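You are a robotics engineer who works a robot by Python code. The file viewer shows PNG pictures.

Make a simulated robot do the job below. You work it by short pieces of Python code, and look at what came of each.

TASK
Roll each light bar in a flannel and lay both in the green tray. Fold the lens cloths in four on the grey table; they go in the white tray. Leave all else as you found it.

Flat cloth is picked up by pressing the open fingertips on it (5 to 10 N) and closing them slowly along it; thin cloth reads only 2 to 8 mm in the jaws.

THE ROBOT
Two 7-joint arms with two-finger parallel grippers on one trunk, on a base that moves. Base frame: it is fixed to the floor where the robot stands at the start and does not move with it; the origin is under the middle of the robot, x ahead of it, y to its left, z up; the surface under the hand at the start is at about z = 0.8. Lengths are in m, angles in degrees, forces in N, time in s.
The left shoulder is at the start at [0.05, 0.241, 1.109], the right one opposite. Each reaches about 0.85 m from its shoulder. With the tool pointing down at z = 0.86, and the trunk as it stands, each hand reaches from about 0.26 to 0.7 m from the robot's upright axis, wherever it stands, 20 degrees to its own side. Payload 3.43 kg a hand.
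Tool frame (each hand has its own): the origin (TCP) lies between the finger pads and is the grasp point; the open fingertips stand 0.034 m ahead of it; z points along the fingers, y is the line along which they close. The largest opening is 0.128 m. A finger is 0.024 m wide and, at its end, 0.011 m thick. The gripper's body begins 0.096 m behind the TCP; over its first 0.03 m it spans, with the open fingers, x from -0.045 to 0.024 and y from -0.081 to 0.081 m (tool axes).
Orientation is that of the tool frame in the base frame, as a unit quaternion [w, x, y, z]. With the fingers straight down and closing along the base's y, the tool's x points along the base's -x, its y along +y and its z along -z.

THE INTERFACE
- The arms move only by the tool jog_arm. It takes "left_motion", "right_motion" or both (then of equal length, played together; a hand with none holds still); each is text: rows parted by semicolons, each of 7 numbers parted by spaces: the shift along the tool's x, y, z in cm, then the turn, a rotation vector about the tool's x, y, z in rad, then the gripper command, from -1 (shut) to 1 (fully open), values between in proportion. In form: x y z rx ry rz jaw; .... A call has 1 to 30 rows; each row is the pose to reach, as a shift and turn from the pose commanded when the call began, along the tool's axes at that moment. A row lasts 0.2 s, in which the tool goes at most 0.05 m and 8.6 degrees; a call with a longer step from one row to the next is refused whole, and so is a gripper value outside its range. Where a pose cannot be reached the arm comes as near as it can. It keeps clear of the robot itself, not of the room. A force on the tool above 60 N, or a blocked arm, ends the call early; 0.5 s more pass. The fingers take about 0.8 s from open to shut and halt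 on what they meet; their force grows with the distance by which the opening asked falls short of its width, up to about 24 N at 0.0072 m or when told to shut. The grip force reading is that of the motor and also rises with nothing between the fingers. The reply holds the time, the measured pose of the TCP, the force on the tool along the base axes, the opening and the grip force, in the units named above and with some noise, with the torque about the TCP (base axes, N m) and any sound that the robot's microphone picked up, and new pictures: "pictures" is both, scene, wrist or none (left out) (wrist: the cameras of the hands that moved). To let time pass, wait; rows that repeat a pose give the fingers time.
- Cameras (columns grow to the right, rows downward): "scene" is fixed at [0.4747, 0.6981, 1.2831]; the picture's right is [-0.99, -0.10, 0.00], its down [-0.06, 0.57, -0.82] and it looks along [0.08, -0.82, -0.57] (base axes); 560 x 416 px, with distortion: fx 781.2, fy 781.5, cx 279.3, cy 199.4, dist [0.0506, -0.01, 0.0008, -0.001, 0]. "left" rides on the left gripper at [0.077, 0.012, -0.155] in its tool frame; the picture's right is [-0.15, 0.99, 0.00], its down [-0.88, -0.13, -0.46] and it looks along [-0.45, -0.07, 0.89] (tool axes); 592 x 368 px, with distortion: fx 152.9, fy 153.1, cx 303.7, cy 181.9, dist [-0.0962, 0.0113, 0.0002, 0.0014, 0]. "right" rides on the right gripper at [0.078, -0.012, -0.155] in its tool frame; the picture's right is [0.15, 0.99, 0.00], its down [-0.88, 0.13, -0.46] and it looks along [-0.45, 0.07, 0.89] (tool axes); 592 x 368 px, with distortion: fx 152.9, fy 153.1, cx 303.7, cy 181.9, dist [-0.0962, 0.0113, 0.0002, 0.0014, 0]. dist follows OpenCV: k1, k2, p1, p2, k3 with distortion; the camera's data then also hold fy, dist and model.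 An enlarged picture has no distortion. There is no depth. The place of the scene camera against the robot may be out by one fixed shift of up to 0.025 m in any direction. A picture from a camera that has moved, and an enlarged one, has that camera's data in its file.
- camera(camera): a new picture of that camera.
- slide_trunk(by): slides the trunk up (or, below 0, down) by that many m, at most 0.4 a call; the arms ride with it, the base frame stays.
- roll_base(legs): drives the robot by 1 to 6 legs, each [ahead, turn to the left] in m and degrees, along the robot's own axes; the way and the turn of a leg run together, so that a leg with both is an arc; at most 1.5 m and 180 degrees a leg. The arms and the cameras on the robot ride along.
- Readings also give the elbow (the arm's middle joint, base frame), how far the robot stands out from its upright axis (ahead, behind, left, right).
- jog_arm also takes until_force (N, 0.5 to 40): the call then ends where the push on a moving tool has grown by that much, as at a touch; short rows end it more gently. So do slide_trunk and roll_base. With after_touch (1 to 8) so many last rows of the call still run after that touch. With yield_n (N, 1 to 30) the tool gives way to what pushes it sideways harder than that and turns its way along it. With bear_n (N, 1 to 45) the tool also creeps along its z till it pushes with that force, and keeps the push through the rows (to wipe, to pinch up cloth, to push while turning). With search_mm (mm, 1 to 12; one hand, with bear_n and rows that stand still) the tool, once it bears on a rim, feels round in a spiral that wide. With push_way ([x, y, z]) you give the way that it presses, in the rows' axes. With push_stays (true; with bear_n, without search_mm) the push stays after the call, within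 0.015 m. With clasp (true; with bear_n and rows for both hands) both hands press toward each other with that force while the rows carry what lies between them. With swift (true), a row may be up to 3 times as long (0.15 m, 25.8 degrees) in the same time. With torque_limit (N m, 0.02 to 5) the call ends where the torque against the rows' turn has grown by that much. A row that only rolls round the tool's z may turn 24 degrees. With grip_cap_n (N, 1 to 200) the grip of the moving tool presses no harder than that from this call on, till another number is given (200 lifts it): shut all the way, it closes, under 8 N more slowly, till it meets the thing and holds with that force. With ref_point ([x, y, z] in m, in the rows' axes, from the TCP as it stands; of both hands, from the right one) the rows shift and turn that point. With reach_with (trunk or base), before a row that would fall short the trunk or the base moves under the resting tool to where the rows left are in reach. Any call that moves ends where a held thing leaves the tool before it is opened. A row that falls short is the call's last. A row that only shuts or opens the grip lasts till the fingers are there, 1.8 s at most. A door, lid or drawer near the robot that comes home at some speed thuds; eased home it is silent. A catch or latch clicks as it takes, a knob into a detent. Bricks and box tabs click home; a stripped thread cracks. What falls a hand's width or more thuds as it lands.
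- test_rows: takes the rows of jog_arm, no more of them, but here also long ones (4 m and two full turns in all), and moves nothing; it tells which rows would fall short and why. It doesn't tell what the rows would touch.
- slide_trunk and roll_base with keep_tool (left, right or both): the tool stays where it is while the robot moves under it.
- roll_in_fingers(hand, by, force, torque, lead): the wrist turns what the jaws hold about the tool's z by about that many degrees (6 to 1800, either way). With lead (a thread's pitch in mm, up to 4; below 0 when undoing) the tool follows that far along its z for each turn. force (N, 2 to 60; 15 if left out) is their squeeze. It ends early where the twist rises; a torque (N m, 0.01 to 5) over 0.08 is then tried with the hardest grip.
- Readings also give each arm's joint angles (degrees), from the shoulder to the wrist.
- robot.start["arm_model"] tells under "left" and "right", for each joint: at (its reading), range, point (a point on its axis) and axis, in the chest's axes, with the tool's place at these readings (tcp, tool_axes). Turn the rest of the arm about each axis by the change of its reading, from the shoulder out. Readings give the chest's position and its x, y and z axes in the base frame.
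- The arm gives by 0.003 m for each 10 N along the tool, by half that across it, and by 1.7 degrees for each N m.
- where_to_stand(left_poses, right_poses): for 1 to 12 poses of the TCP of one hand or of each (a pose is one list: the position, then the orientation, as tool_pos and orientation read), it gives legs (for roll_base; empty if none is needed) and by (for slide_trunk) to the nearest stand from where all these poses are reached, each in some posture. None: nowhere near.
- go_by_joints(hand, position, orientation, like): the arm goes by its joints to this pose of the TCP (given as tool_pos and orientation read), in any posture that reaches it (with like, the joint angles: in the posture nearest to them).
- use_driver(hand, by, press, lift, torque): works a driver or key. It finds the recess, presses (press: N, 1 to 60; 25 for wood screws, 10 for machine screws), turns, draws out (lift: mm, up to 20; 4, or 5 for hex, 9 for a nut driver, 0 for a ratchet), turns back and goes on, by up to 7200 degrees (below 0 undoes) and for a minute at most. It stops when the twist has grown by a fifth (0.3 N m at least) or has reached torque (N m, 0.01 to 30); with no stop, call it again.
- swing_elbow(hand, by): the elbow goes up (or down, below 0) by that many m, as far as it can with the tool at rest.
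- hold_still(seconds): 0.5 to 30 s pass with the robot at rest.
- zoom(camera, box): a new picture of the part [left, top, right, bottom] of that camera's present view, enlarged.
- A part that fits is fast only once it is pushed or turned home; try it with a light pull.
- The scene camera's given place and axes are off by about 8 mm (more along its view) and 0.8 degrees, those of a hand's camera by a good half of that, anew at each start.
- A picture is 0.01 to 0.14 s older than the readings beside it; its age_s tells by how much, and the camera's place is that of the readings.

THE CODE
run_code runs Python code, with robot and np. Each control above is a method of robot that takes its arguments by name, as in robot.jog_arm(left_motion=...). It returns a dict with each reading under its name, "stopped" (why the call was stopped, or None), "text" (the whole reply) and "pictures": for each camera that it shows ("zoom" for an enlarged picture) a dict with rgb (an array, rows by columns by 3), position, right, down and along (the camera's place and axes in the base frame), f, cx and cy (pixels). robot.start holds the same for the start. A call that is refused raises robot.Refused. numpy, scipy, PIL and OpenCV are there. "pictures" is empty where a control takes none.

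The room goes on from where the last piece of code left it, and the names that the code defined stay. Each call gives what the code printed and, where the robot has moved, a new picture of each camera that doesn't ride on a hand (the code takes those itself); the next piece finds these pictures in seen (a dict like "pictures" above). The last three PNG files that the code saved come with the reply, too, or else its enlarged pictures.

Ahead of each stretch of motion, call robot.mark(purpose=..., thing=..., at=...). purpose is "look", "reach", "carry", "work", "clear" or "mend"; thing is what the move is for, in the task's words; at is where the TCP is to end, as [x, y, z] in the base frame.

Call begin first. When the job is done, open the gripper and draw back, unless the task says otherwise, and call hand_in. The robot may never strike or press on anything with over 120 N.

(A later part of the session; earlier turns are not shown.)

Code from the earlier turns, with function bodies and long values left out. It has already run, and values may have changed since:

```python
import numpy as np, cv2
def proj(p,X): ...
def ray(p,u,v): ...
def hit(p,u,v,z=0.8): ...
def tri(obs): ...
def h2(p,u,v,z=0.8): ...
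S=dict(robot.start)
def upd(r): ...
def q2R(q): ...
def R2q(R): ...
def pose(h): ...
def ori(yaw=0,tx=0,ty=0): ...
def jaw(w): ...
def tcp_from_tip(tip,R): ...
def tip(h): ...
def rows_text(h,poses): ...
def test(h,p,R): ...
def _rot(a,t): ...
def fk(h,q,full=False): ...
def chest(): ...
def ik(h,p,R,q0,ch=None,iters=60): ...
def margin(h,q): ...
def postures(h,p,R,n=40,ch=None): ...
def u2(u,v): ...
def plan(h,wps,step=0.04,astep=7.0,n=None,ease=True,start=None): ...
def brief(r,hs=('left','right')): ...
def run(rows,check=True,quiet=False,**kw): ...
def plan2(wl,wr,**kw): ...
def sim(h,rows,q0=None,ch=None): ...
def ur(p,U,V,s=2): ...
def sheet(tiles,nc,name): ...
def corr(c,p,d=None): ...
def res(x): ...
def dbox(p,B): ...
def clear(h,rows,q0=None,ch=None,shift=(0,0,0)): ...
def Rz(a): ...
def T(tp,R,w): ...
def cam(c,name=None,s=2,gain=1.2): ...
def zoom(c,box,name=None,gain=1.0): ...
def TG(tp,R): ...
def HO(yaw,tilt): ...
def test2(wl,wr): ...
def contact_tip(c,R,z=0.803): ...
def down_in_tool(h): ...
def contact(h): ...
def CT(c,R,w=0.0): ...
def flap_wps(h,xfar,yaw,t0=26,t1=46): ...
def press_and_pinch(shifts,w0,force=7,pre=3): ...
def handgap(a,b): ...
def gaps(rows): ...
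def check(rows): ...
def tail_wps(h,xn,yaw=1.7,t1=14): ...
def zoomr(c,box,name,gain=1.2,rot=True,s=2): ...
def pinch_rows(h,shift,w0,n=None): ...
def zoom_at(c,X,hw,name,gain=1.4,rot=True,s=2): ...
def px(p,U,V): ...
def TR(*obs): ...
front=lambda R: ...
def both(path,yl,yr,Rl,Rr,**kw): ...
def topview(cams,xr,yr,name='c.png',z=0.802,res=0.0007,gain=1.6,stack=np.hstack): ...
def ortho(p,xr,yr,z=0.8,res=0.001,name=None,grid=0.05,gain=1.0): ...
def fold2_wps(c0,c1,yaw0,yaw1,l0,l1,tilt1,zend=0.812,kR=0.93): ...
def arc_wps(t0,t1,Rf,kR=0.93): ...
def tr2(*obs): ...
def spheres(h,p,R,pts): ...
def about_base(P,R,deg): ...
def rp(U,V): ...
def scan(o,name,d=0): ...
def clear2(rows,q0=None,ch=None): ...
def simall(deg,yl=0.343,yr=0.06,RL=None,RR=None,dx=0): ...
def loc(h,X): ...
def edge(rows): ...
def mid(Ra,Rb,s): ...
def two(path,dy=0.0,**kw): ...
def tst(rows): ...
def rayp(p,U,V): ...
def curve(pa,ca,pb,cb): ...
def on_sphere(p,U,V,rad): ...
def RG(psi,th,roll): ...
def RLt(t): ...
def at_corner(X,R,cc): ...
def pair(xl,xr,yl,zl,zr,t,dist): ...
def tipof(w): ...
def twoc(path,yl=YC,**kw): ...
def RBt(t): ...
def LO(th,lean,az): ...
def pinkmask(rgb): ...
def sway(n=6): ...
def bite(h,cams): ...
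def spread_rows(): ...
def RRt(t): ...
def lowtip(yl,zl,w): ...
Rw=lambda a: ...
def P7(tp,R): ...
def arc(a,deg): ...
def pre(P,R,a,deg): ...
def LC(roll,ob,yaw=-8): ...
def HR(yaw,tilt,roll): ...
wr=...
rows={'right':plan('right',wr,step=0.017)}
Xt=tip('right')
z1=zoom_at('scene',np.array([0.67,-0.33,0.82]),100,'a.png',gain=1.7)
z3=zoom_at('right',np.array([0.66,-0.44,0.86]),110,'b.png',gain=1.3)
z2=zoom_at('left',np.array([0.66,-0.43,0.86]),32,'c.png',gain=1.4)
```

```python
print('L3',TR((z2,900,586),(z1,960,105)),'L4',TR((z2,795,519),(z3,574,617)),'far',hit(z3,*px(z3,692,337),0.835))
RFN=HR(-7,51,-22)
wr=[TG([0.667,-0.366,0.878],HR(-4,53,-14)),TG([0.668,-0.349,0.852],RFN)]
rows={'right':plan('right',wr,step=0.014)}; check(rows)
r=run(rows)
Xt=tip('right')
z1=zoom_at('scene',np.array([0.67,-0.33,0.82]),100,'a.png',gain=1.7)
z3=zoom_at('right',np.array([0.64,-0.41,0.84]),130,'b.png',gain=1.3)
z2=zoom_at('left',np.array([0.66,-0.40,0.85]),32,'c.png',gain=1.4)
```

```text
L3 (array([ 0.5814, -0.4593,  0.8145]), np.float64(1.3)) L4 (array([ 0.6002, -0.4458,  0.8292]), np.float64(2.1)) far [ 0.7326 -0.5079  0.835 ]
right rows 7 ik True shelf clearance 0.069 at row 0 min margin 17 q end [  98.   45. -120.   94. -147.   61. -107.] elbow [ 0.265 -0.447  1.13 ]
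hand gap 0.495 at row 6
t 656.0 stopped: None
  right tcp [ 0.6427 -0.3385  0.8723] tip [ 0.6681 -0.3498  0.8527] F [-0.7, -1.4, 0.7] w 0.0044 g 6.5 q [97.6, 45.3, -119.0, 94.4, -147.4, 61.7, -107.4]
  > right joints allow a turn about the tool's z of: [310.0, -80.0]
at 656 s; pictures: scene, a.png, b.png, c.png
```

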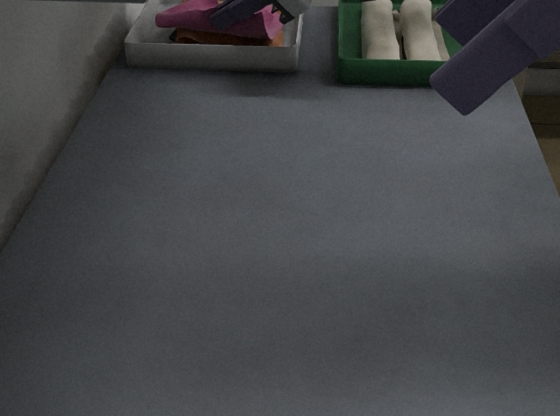

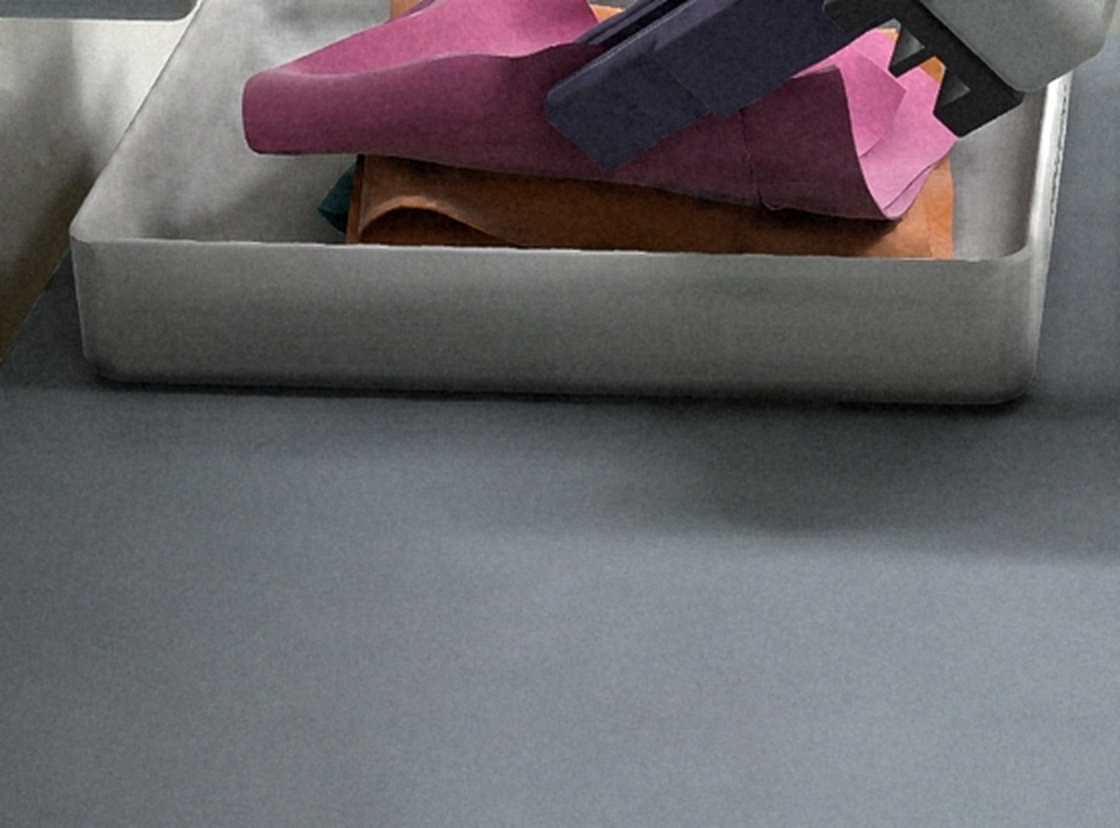

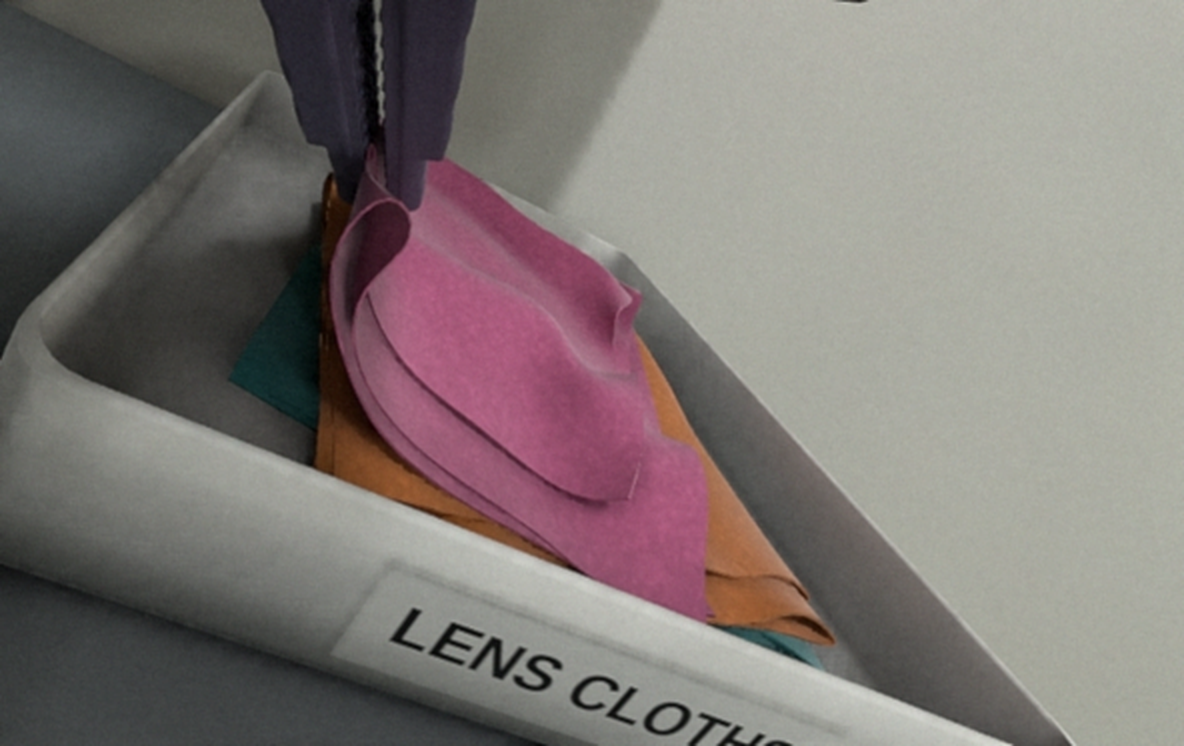

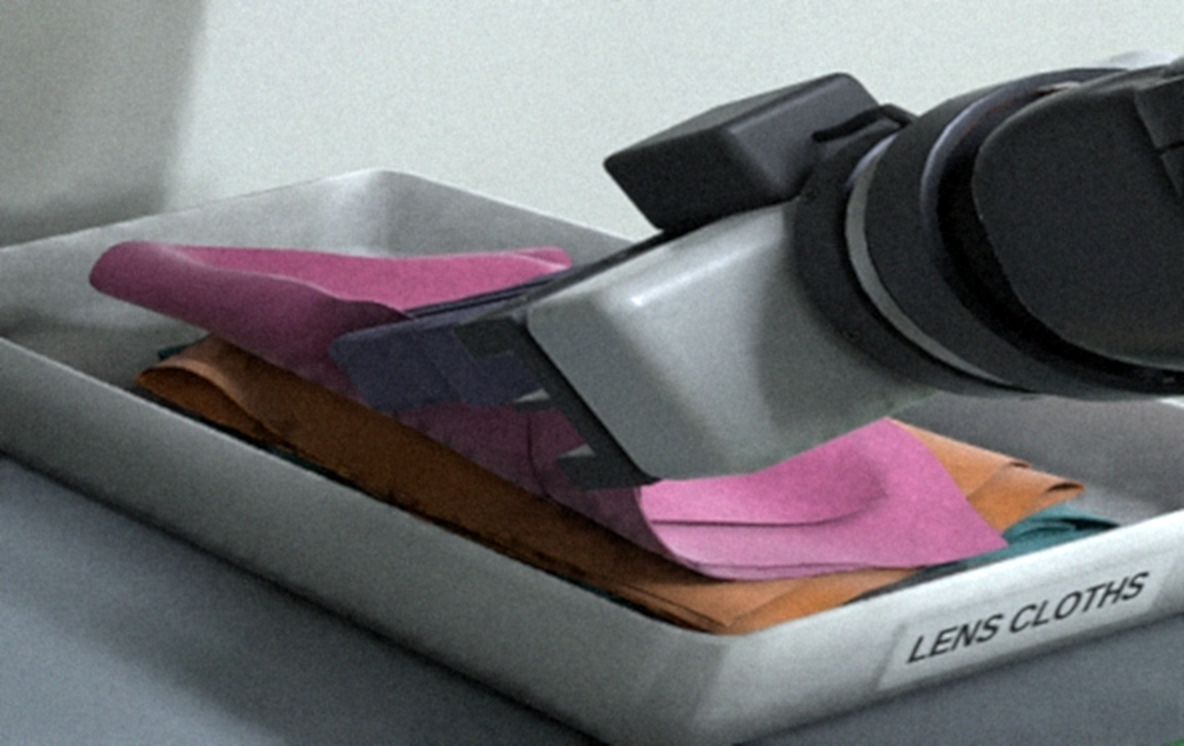

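```python
p,R=pose('right')
robot.mark(purpose='clear',thing='pink lens cloth',at=np.round(tcp_from_tip([0.585,-0.335,0.945],HR(-3,52,-6)),3).tolist())
r=run({'right':[(p+[0,0.003,0.0],R,jaw(0.024)),(p+[0,0.006,0.001],R,jaw(0.024)),(p+[-0.001,0.009,0.002],R,jaw(0.024))]})
if S['right_width']>0.018:
    wr=[T([0.662,-0.330,0.864],RFN,0.024),T([0.650,-0.318,0.887],HR(-6,51,-19),0.024),T([0.622,-0.32,0.92],HR(-4,51,-12),0.035),T([0.585,-0.335,0.945],HR(-3,52,-6),0.05)]
    rows={'right':plan('right',wr,step=0.018)}; check(rows); r=run(rows)
z1=zoom_at('scene',np.array([0.67,-0.33,0.82]),100,'a.png',gain=1.7)
z3=zoom_at('right',np.array([0.66,-0.40,0.83]),70,'b.png',gain=1.3)
z2=zoom_at('left',np.array([0.66,-0.40,0.85]),32,'c.png',gain=1.4)
```

```text
t 657.1 stopped: None
  right tcp [ 0.6418 -0.3294  0.8741] tip [ 0.6672 -0.3407  0.8545] F [0.1, 0.4, -2.4] w 0.0244 g 0.1 q [97.7, 44.4, -118.6, 94.9, -147.1, 62.9, -106.9]
  > right joints allow a turn about the tool's z of: [310.0, -80.0]
right rows 10 ik True shelf clearance 0.055 at row 5 min margin 18 q end [ 110.   68. -113.  119. -136.   60. -113.] elbow [ 0.165 -0.52   1.147]
hand gap 0.470 at row 2
t 659.5 stopped: None
  right tcp [ 0.5585 -0.3302  0.9664] tip [ 0.585  -0.334   0.9455] F [0.5, 1.0, -1.1] w 0.0504 g 0.1 q [110.6, 67.0, -113.4, 118.6, -135.3, 60.3, -112.4]
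  > right joints allow a turn about the tool's z of: [300.0, -70.0]
at 659 s; pictures: scene, a.png, b.png, c.png
```

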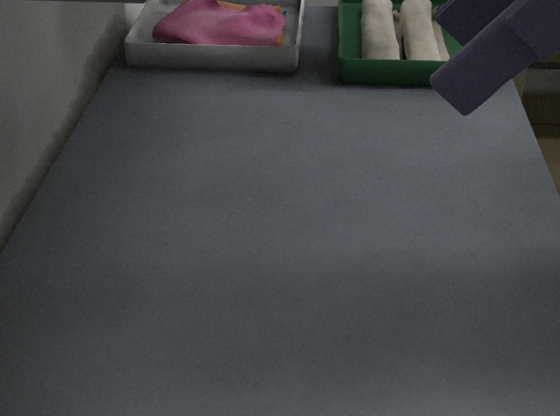

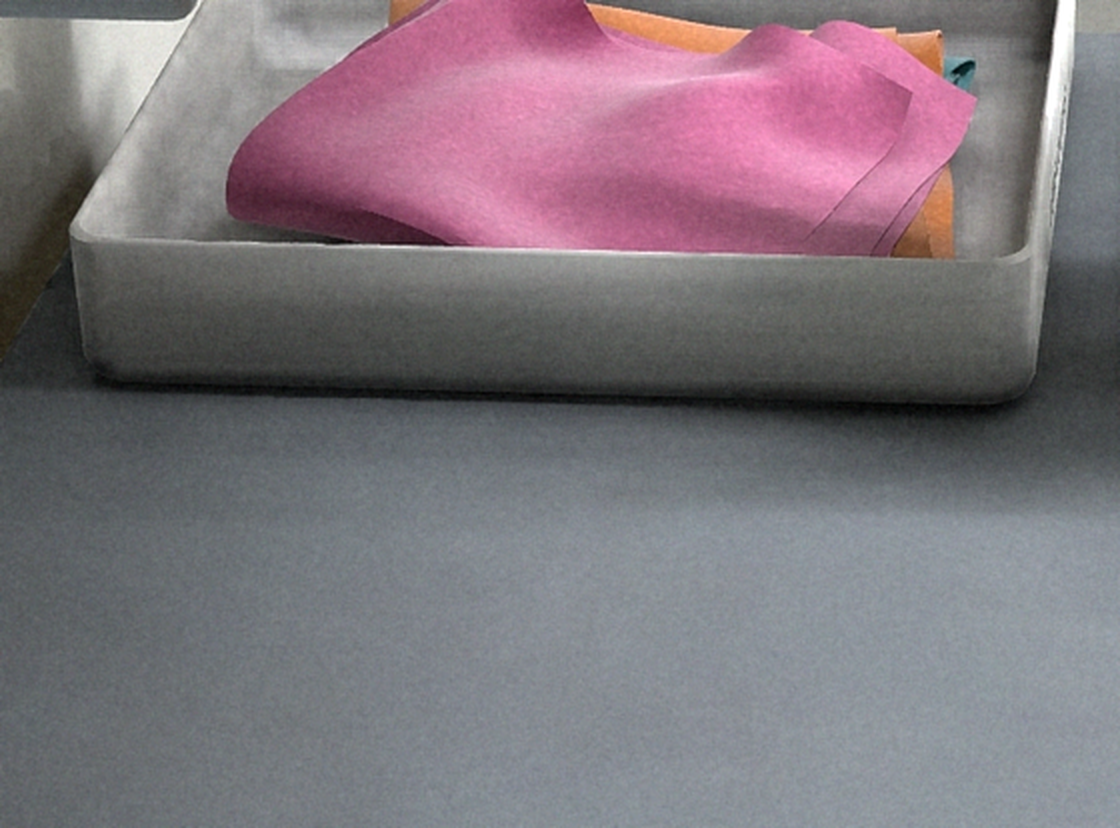

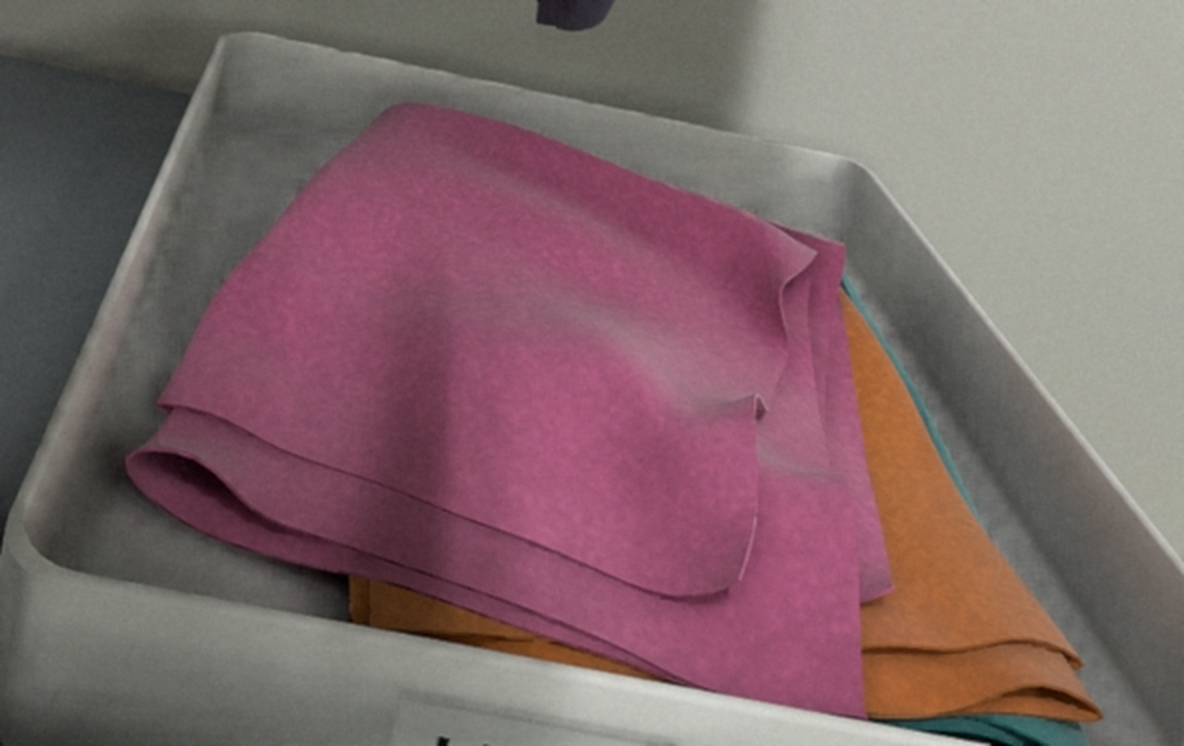

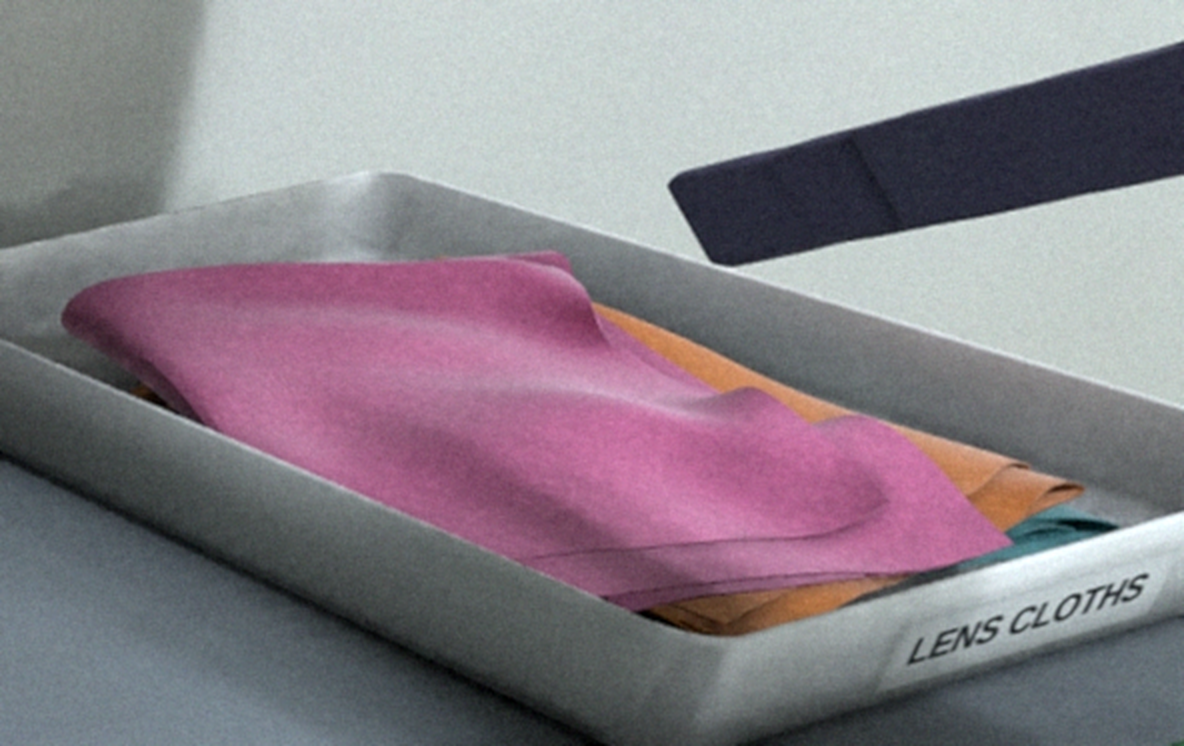

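```python
C4=TR((z3,741,579),(z1,911,92)); C3=TR((z2,1010,545),(z1,976,98)); 
print('L4',C4,'L3',C3)
for z in (0.817,0.82,0.823): print('L1',hit(z3,*px(z3,891,592),z).round(4))
print('closed corner',TR((z2,64,315),(z1,228,195),(z3,395,108)))
print('upper far hem',TR((z3,815,253),(z2,555,253)),'lower far hem',hit(z3,*px(z3,845,245),0.835).round(3))
print('L4 pleat top',TR((z3,757,396),(z1,778,24),(z2,748,389)),'L3 pleat',TR((z1,842,21),(z2,860,417)))
print('crease near inner',hit(z3,*px(z3,126,462),0.815).round(3),'outer',hit(z3,*px(z3,160,403),0.815).round(3))
print('rim corners',[hit(z3,*px(z3,U,V),0.84).round(3) for U,V in ((228,36),(858,160),(25,545))])
topview(['right','scene'],(0.53,0.81),(-0.55,-0.27),'c.png',z=0.825,res=0.0005,gain=1.4)
z4=zoom_at('right',np.array([0.605,-0.46,0.82]),26,'b.png',gain=1.5)
z5=zoom_at('left',np.array([0.605,-0.45,0.82]),25,'a.png',gain=1.5)
```

```text
L4 (array([ 0.5917, -0.4285,  0.8293]), np.float64(0.8)) L3 (array([ 0.5763, -0.4523,  0.8193]), np.float64(1.0))
L1 [ 0.6122 -0.4708  0.817 ]
L1 [ 0.6086 -0.4685  0.82  ]
L1 [ 0.605  -0.4663  0.823 ]
closed corner (array([ 0.7613, -0.3479,  0.8283]), np.float64(6.8))
upper far hem (array([ 0.7082, -0.4762,  0.8459]), np.float64(5.1)) lower far hem [ 0.733 -0.496  0.835]
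L4 pleat top (array([ 0.6299, -0.4368,  0.8443]), np.float64(3.9)) L3 pleat (array([ 0.6126, -0.4484,  0.8416]), np.float64(1.7))
crease near inner [ 0.603 -0.303  0.815] outer [ 0.622 -0.306  0.815]
rim corners [array([ 0.775, -0.288,  0.84 ]), array([ 0.791, -0.519,  0.84 ]), array([ 0.553, -0.296,  0.84 ])]
at 659 s; pictures: c.png, b.png, a.png
```

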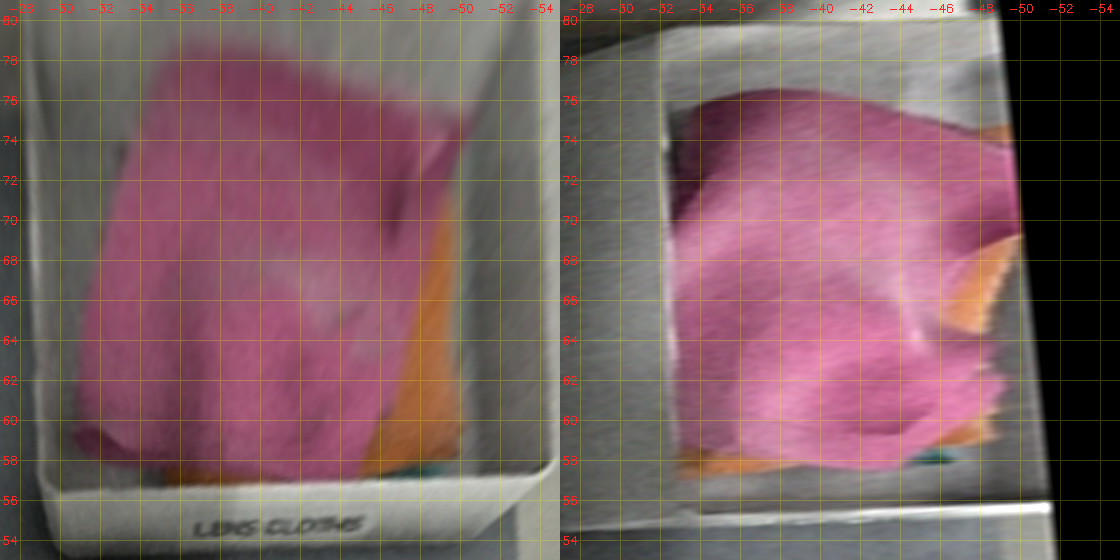

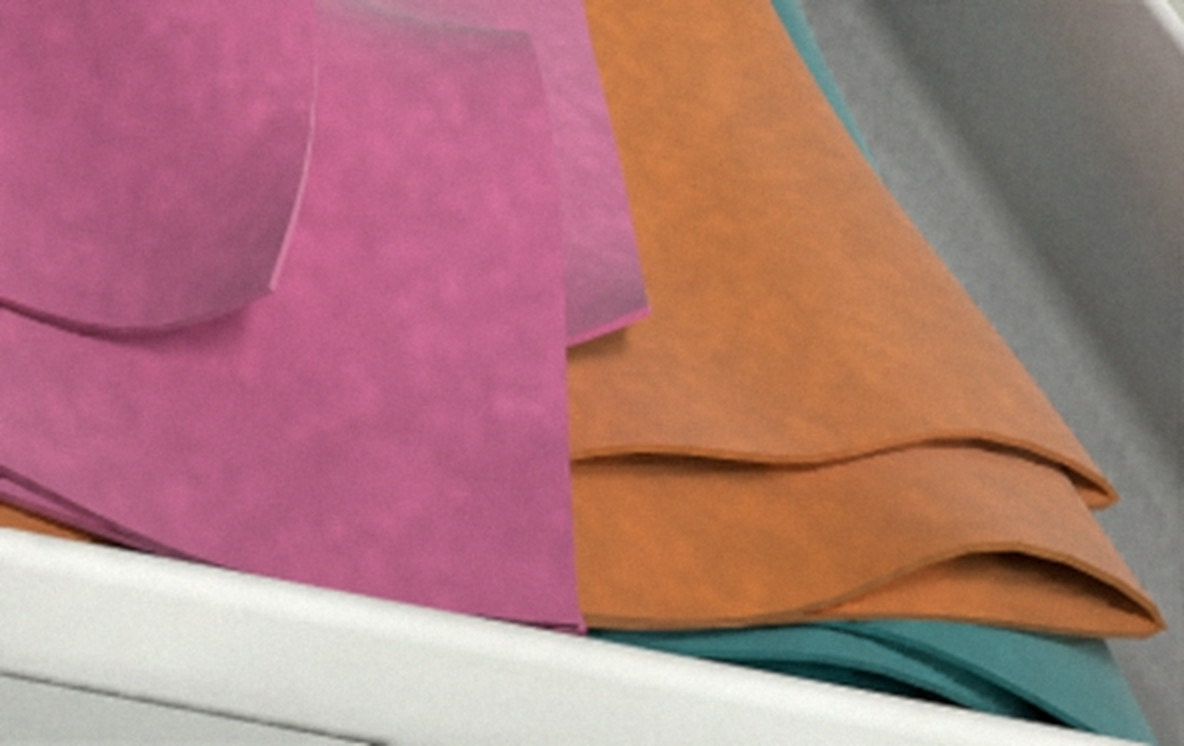

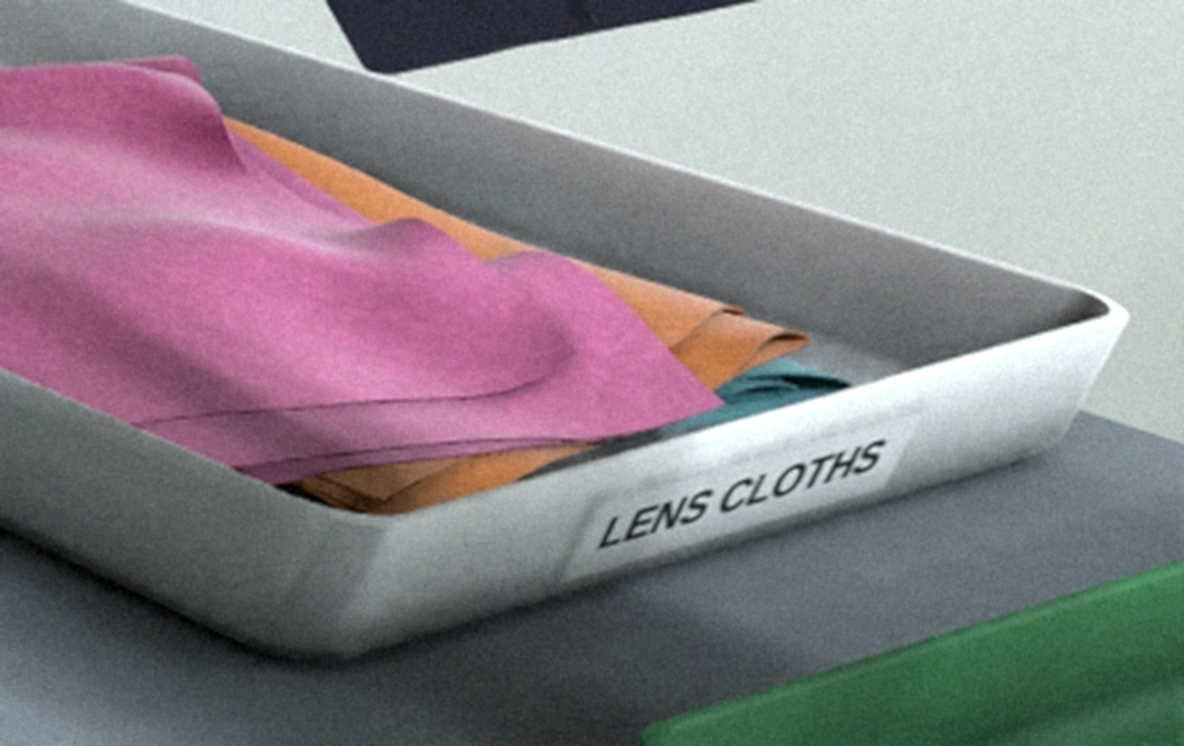

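```python
RS=HO(-3,37)
c_=np.array([0.609,-0.398])
tp=contact_tip(c_,RS,0.822); print(tp)
wr=[T([0.598,-0.372,0.905],mid(pose('right')[1],RS,0.65),0.018),TG(tp+[-0.002,0.001,0.022],RS),TG(tp,RS)]
rows={'right':plan('right',wr,step=0.02)}; check(rows)
robot.mark(purpose='mend',thing='pink lens cloth: even up the top layer',at=np.round(tcp_from_tip(tp+[0,-0.02,-0.004],RS),3).tolist())
r=run(rows)
z1=zoom_at('scene',np.array([0.65,-0.36,0.82]),80,'a.png',gain=1.7)
z3=zoom_at('right',np.array([0.60,-0.42,0.825]),80,'b.png',gain=1.4)
z2=zoom_at('left',np.array([0.64,-0.41,0.84]),28,'c.png',gain=1.4)
```

```text
[ 0.6186 -0.3985  0.8292]
right rows 10 ik True shelf clearance 0.061 at row 3 min margin 27 q end [ 102.   62. -117.   92. -112.   43. -134.] elbow [ 0.193 -0.507  1.132]
hand gap 0.524 at row 0
t 661.8 stopped: None
  right tcp [ 0.5989 -0.3976  0.856 ] tip [ 0.6193 -0.3985  0.8288] F [0.4, -0.8, 0.8] w 0.0 g 18.7 q [101.8, 62.4, -117.6, 91.9, -111.2, 42.9, -135.1]
  > right joints allow a turn about the tool's z of: [310.0, -40.0]
at 662 s; pictures: scene, a.png, b.png, c.png
```

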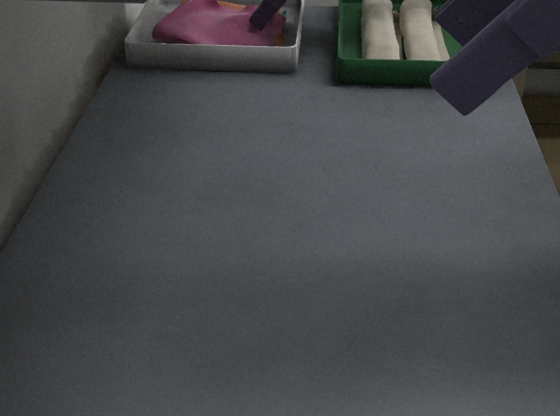

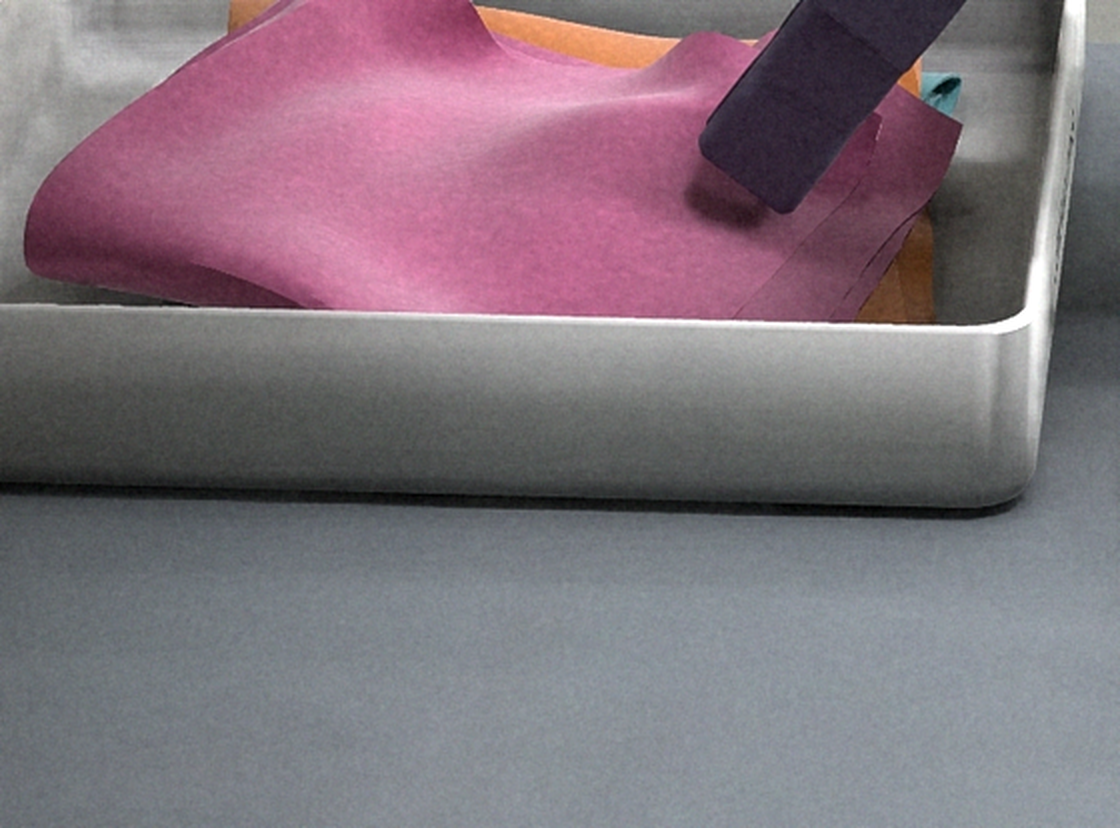

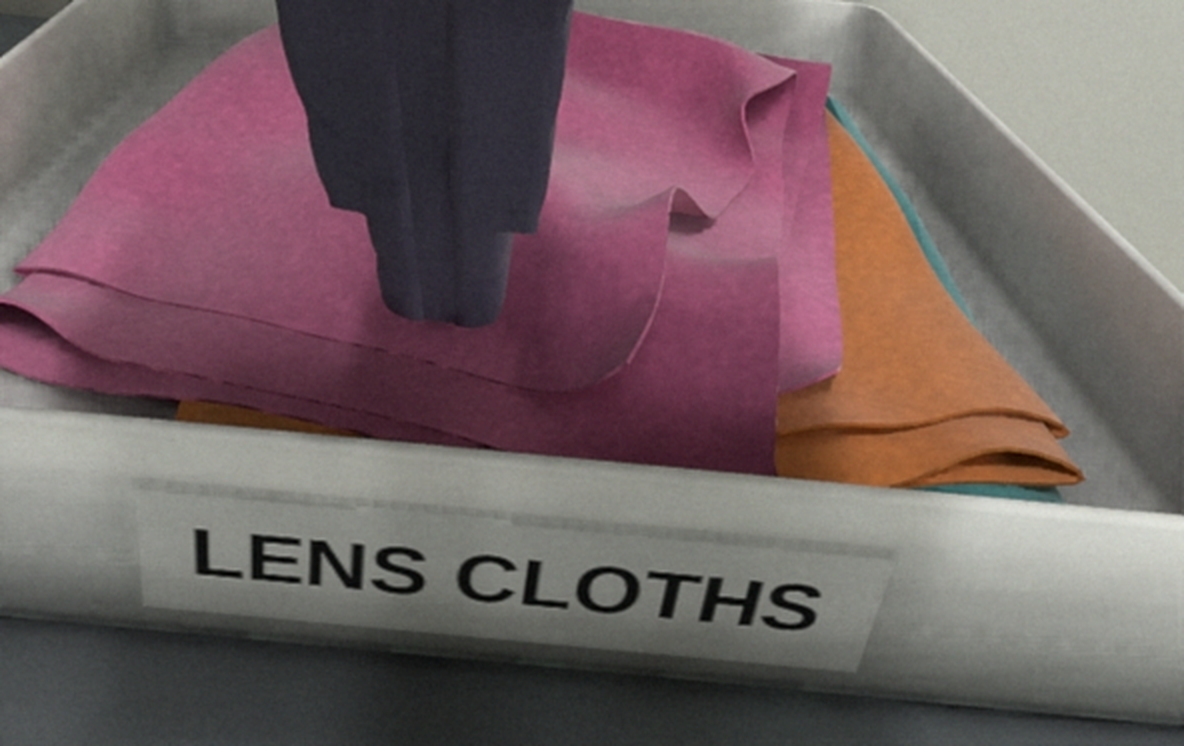

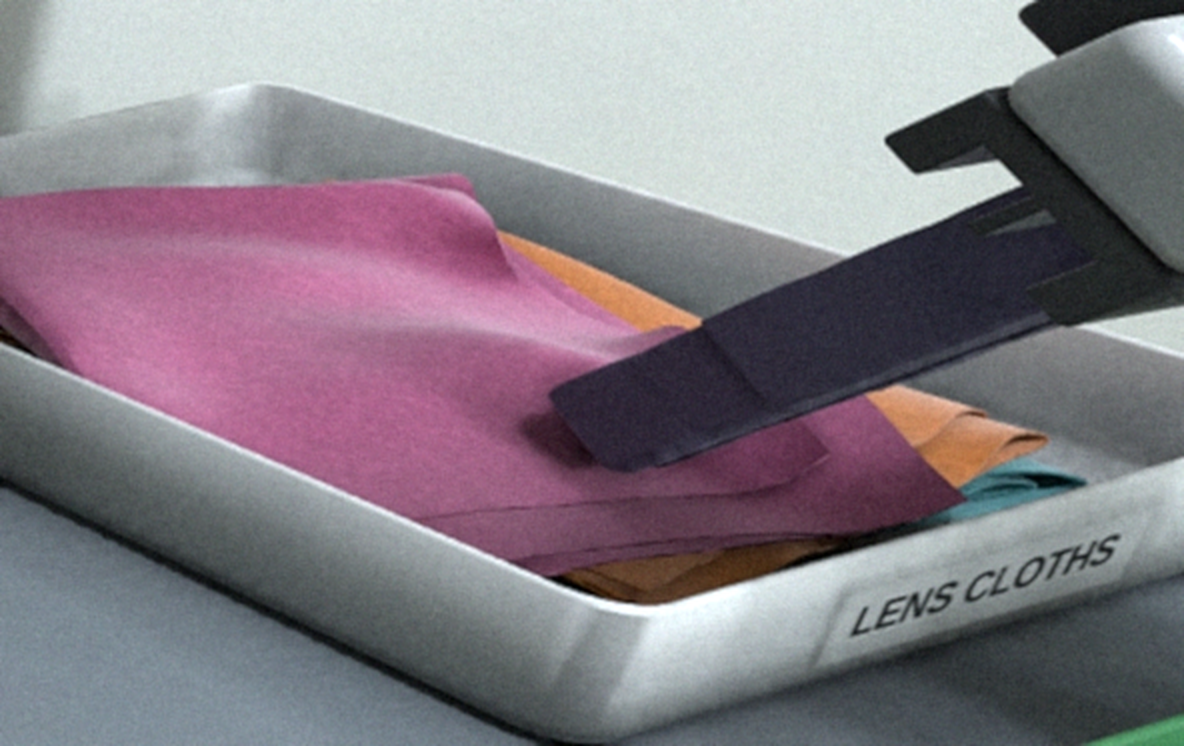

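```python
print('L1',TR((z4,648,310),(z3,839,373)),'L4',TR((z4,274,290),(z3,628,364)),'orange corner',TR((z4,1163,628),(z3,1083,478)))
p,R=pose('right'); dz=np.array([0,0,-0.005]); d=np.array([0.001,-0.011,0])
rws=[(p+dz,R,-1.0)]*2+[(p+dz+d*s,R,-1.0) for s in (0.2,0.5,0.8,1.0)]
r=run({'right':rws},bear_n=3,push_way=down_in_tool('right'))
z1=zoom_at('scene',np.array([0.65,-0.36,0.82]),80,'a.png',gain=1.7)
z3=zoom_at('right',np.array([0.60,-0.42,0.825]),80,'b.png',gain=1.4)
z2=zoom_at('left',np.array([0.64,-0.41,0.84]),28,'c.png',gain=1.4)
```

```text
L1 (array([ 0.6107, -0.4698,  0.8193]), np.float64(0.1)) L4 (array([ 0.5916, -0.4283,  0.8295]), np.float64(0.4)) orange corner (array([ 0.5893, -0.5048,  0.8188]), np.float64(0.2))
t 663.5 stopped: None
  right tcp [ 0.5994 -0.4086  0.8466] tip [ 0.6198 -0.4095  0.8194] F [-0.2, 3.0, 2.7] w 0.0 g 19.1 q [100.4, 62.9, -117.6, 90.2, -110.6, 40.9, -136.9]
  > right joints allow a turn about the tool's z of: [320.0, -40.0]
at 663 s; pictures: scene, a.png, b.png, c.png
```

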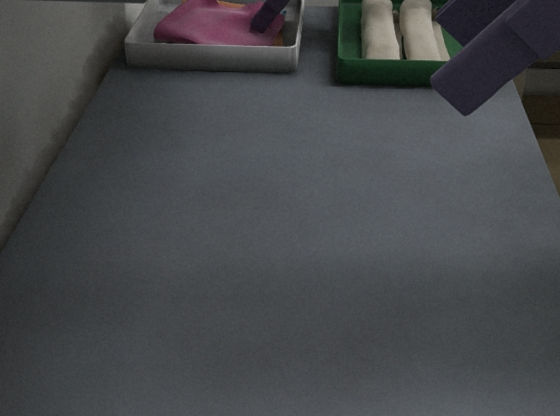

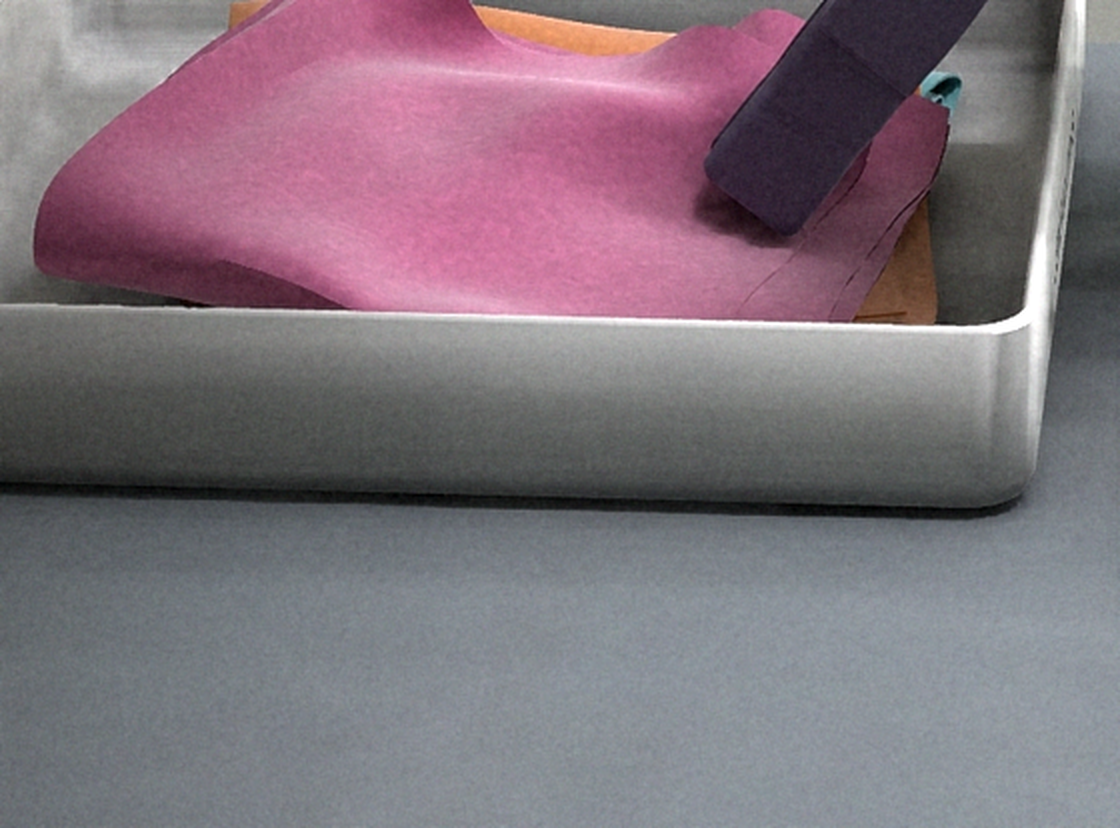

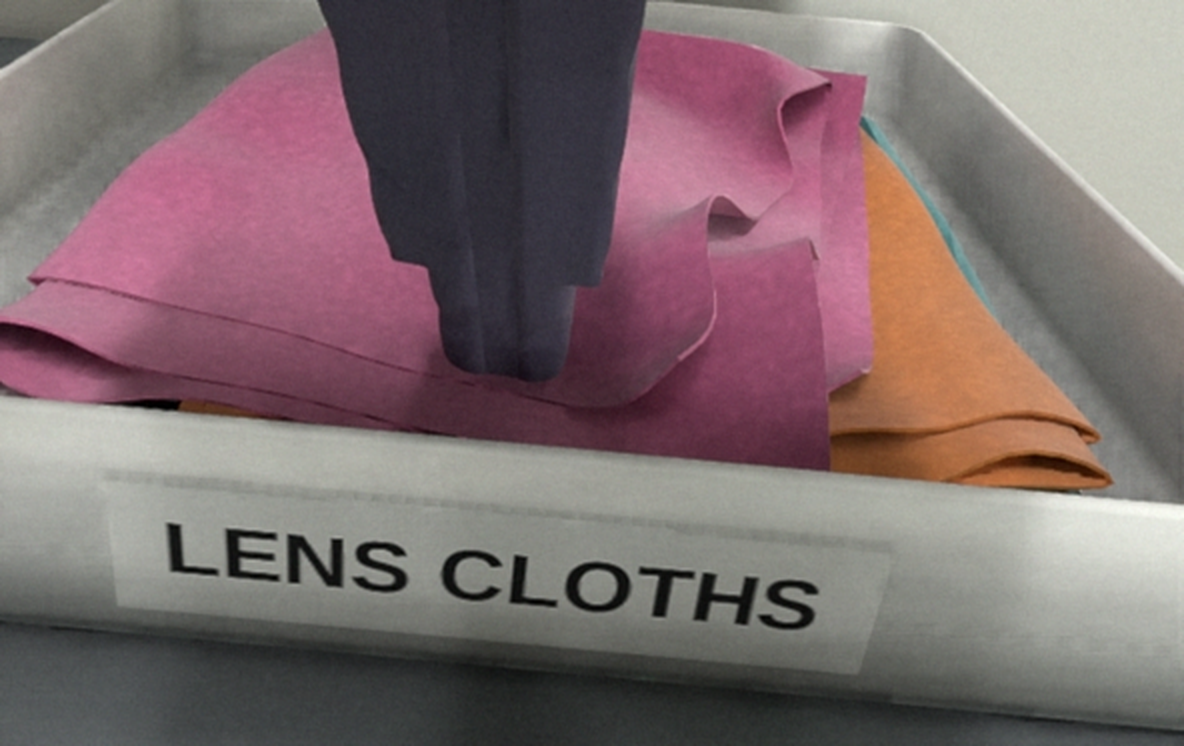

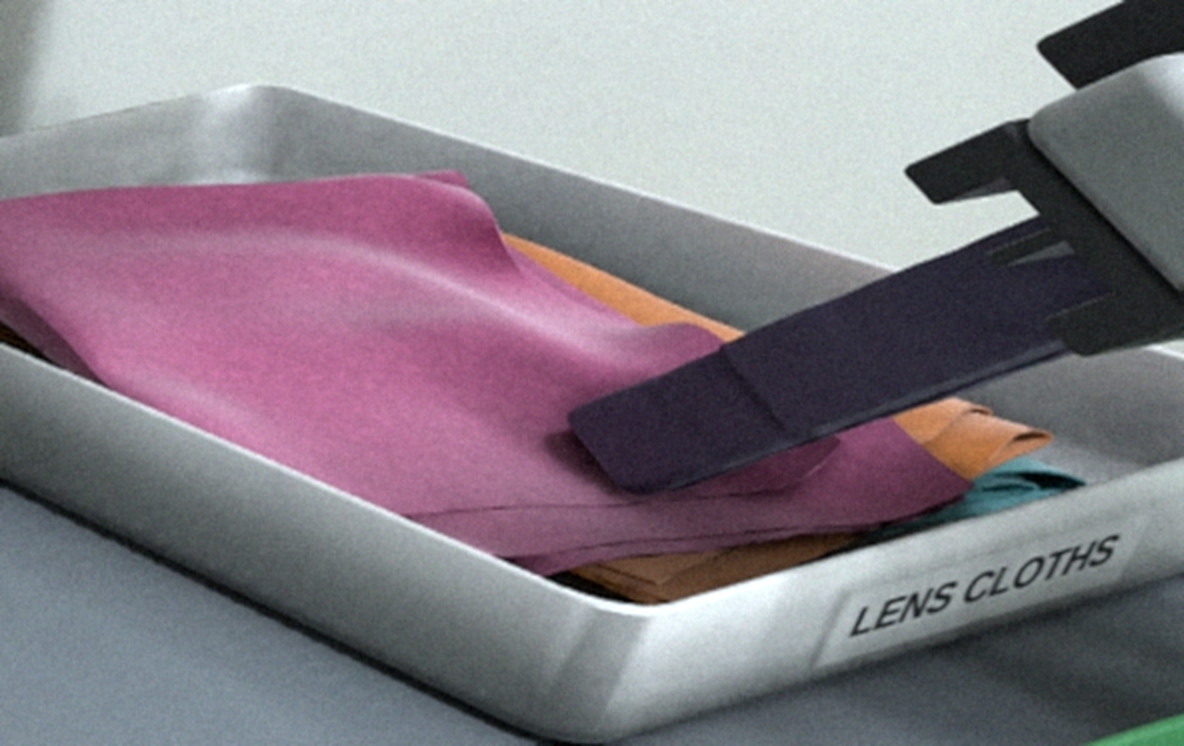

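```python
print('L4',TR((z3,680,361),(z2,838,440)),'L3',TR((z2,974,484),(z1,948,110)))
print('L1',hit(z3,*px(z3,866,372),0.8193).round(4),'orange corner',hit(z3,*px(z3,1112,481),0.8188).round(4),'orange hem',hit(z3,*px(z3,183,403),0.812).round(4))
print('crease outer',hit(z3,*px(z3,29,277),0.815).round(4))
```

```text
L4 (array([ 0.5936, -0.436 ,  0.8308]), np.float64(2.8)) L3 (array([ 0.5805, -0.4625,  0.8193]), np.float64(3.2))
L1 [ 0.6134 -0.472   0.8193] orange corner [ 0.5899 -0.5063  0.8188] orange hem [ 0.5913 -0.3551  0.812 ]
crease outer [ 0.6207 -0.3144  0.815 ]
at 663 s; pictures: none, as the robot has not moved
```

```python
z1=zoom_at('scene',np.array([0.595,-0.37,0.815]),46,'a.png',gain=2.2)
z2=zoom_at('left',np.array([0.595,-0.38,0.815]),25,'c.png',gain=1.9)
z3=zoom_at('right',np.array([0.60,-0.34,0.812]),45,'b.png',gain=1.8)
```

```text
at 663 s; pictures: a.png, c.png, b.png
```

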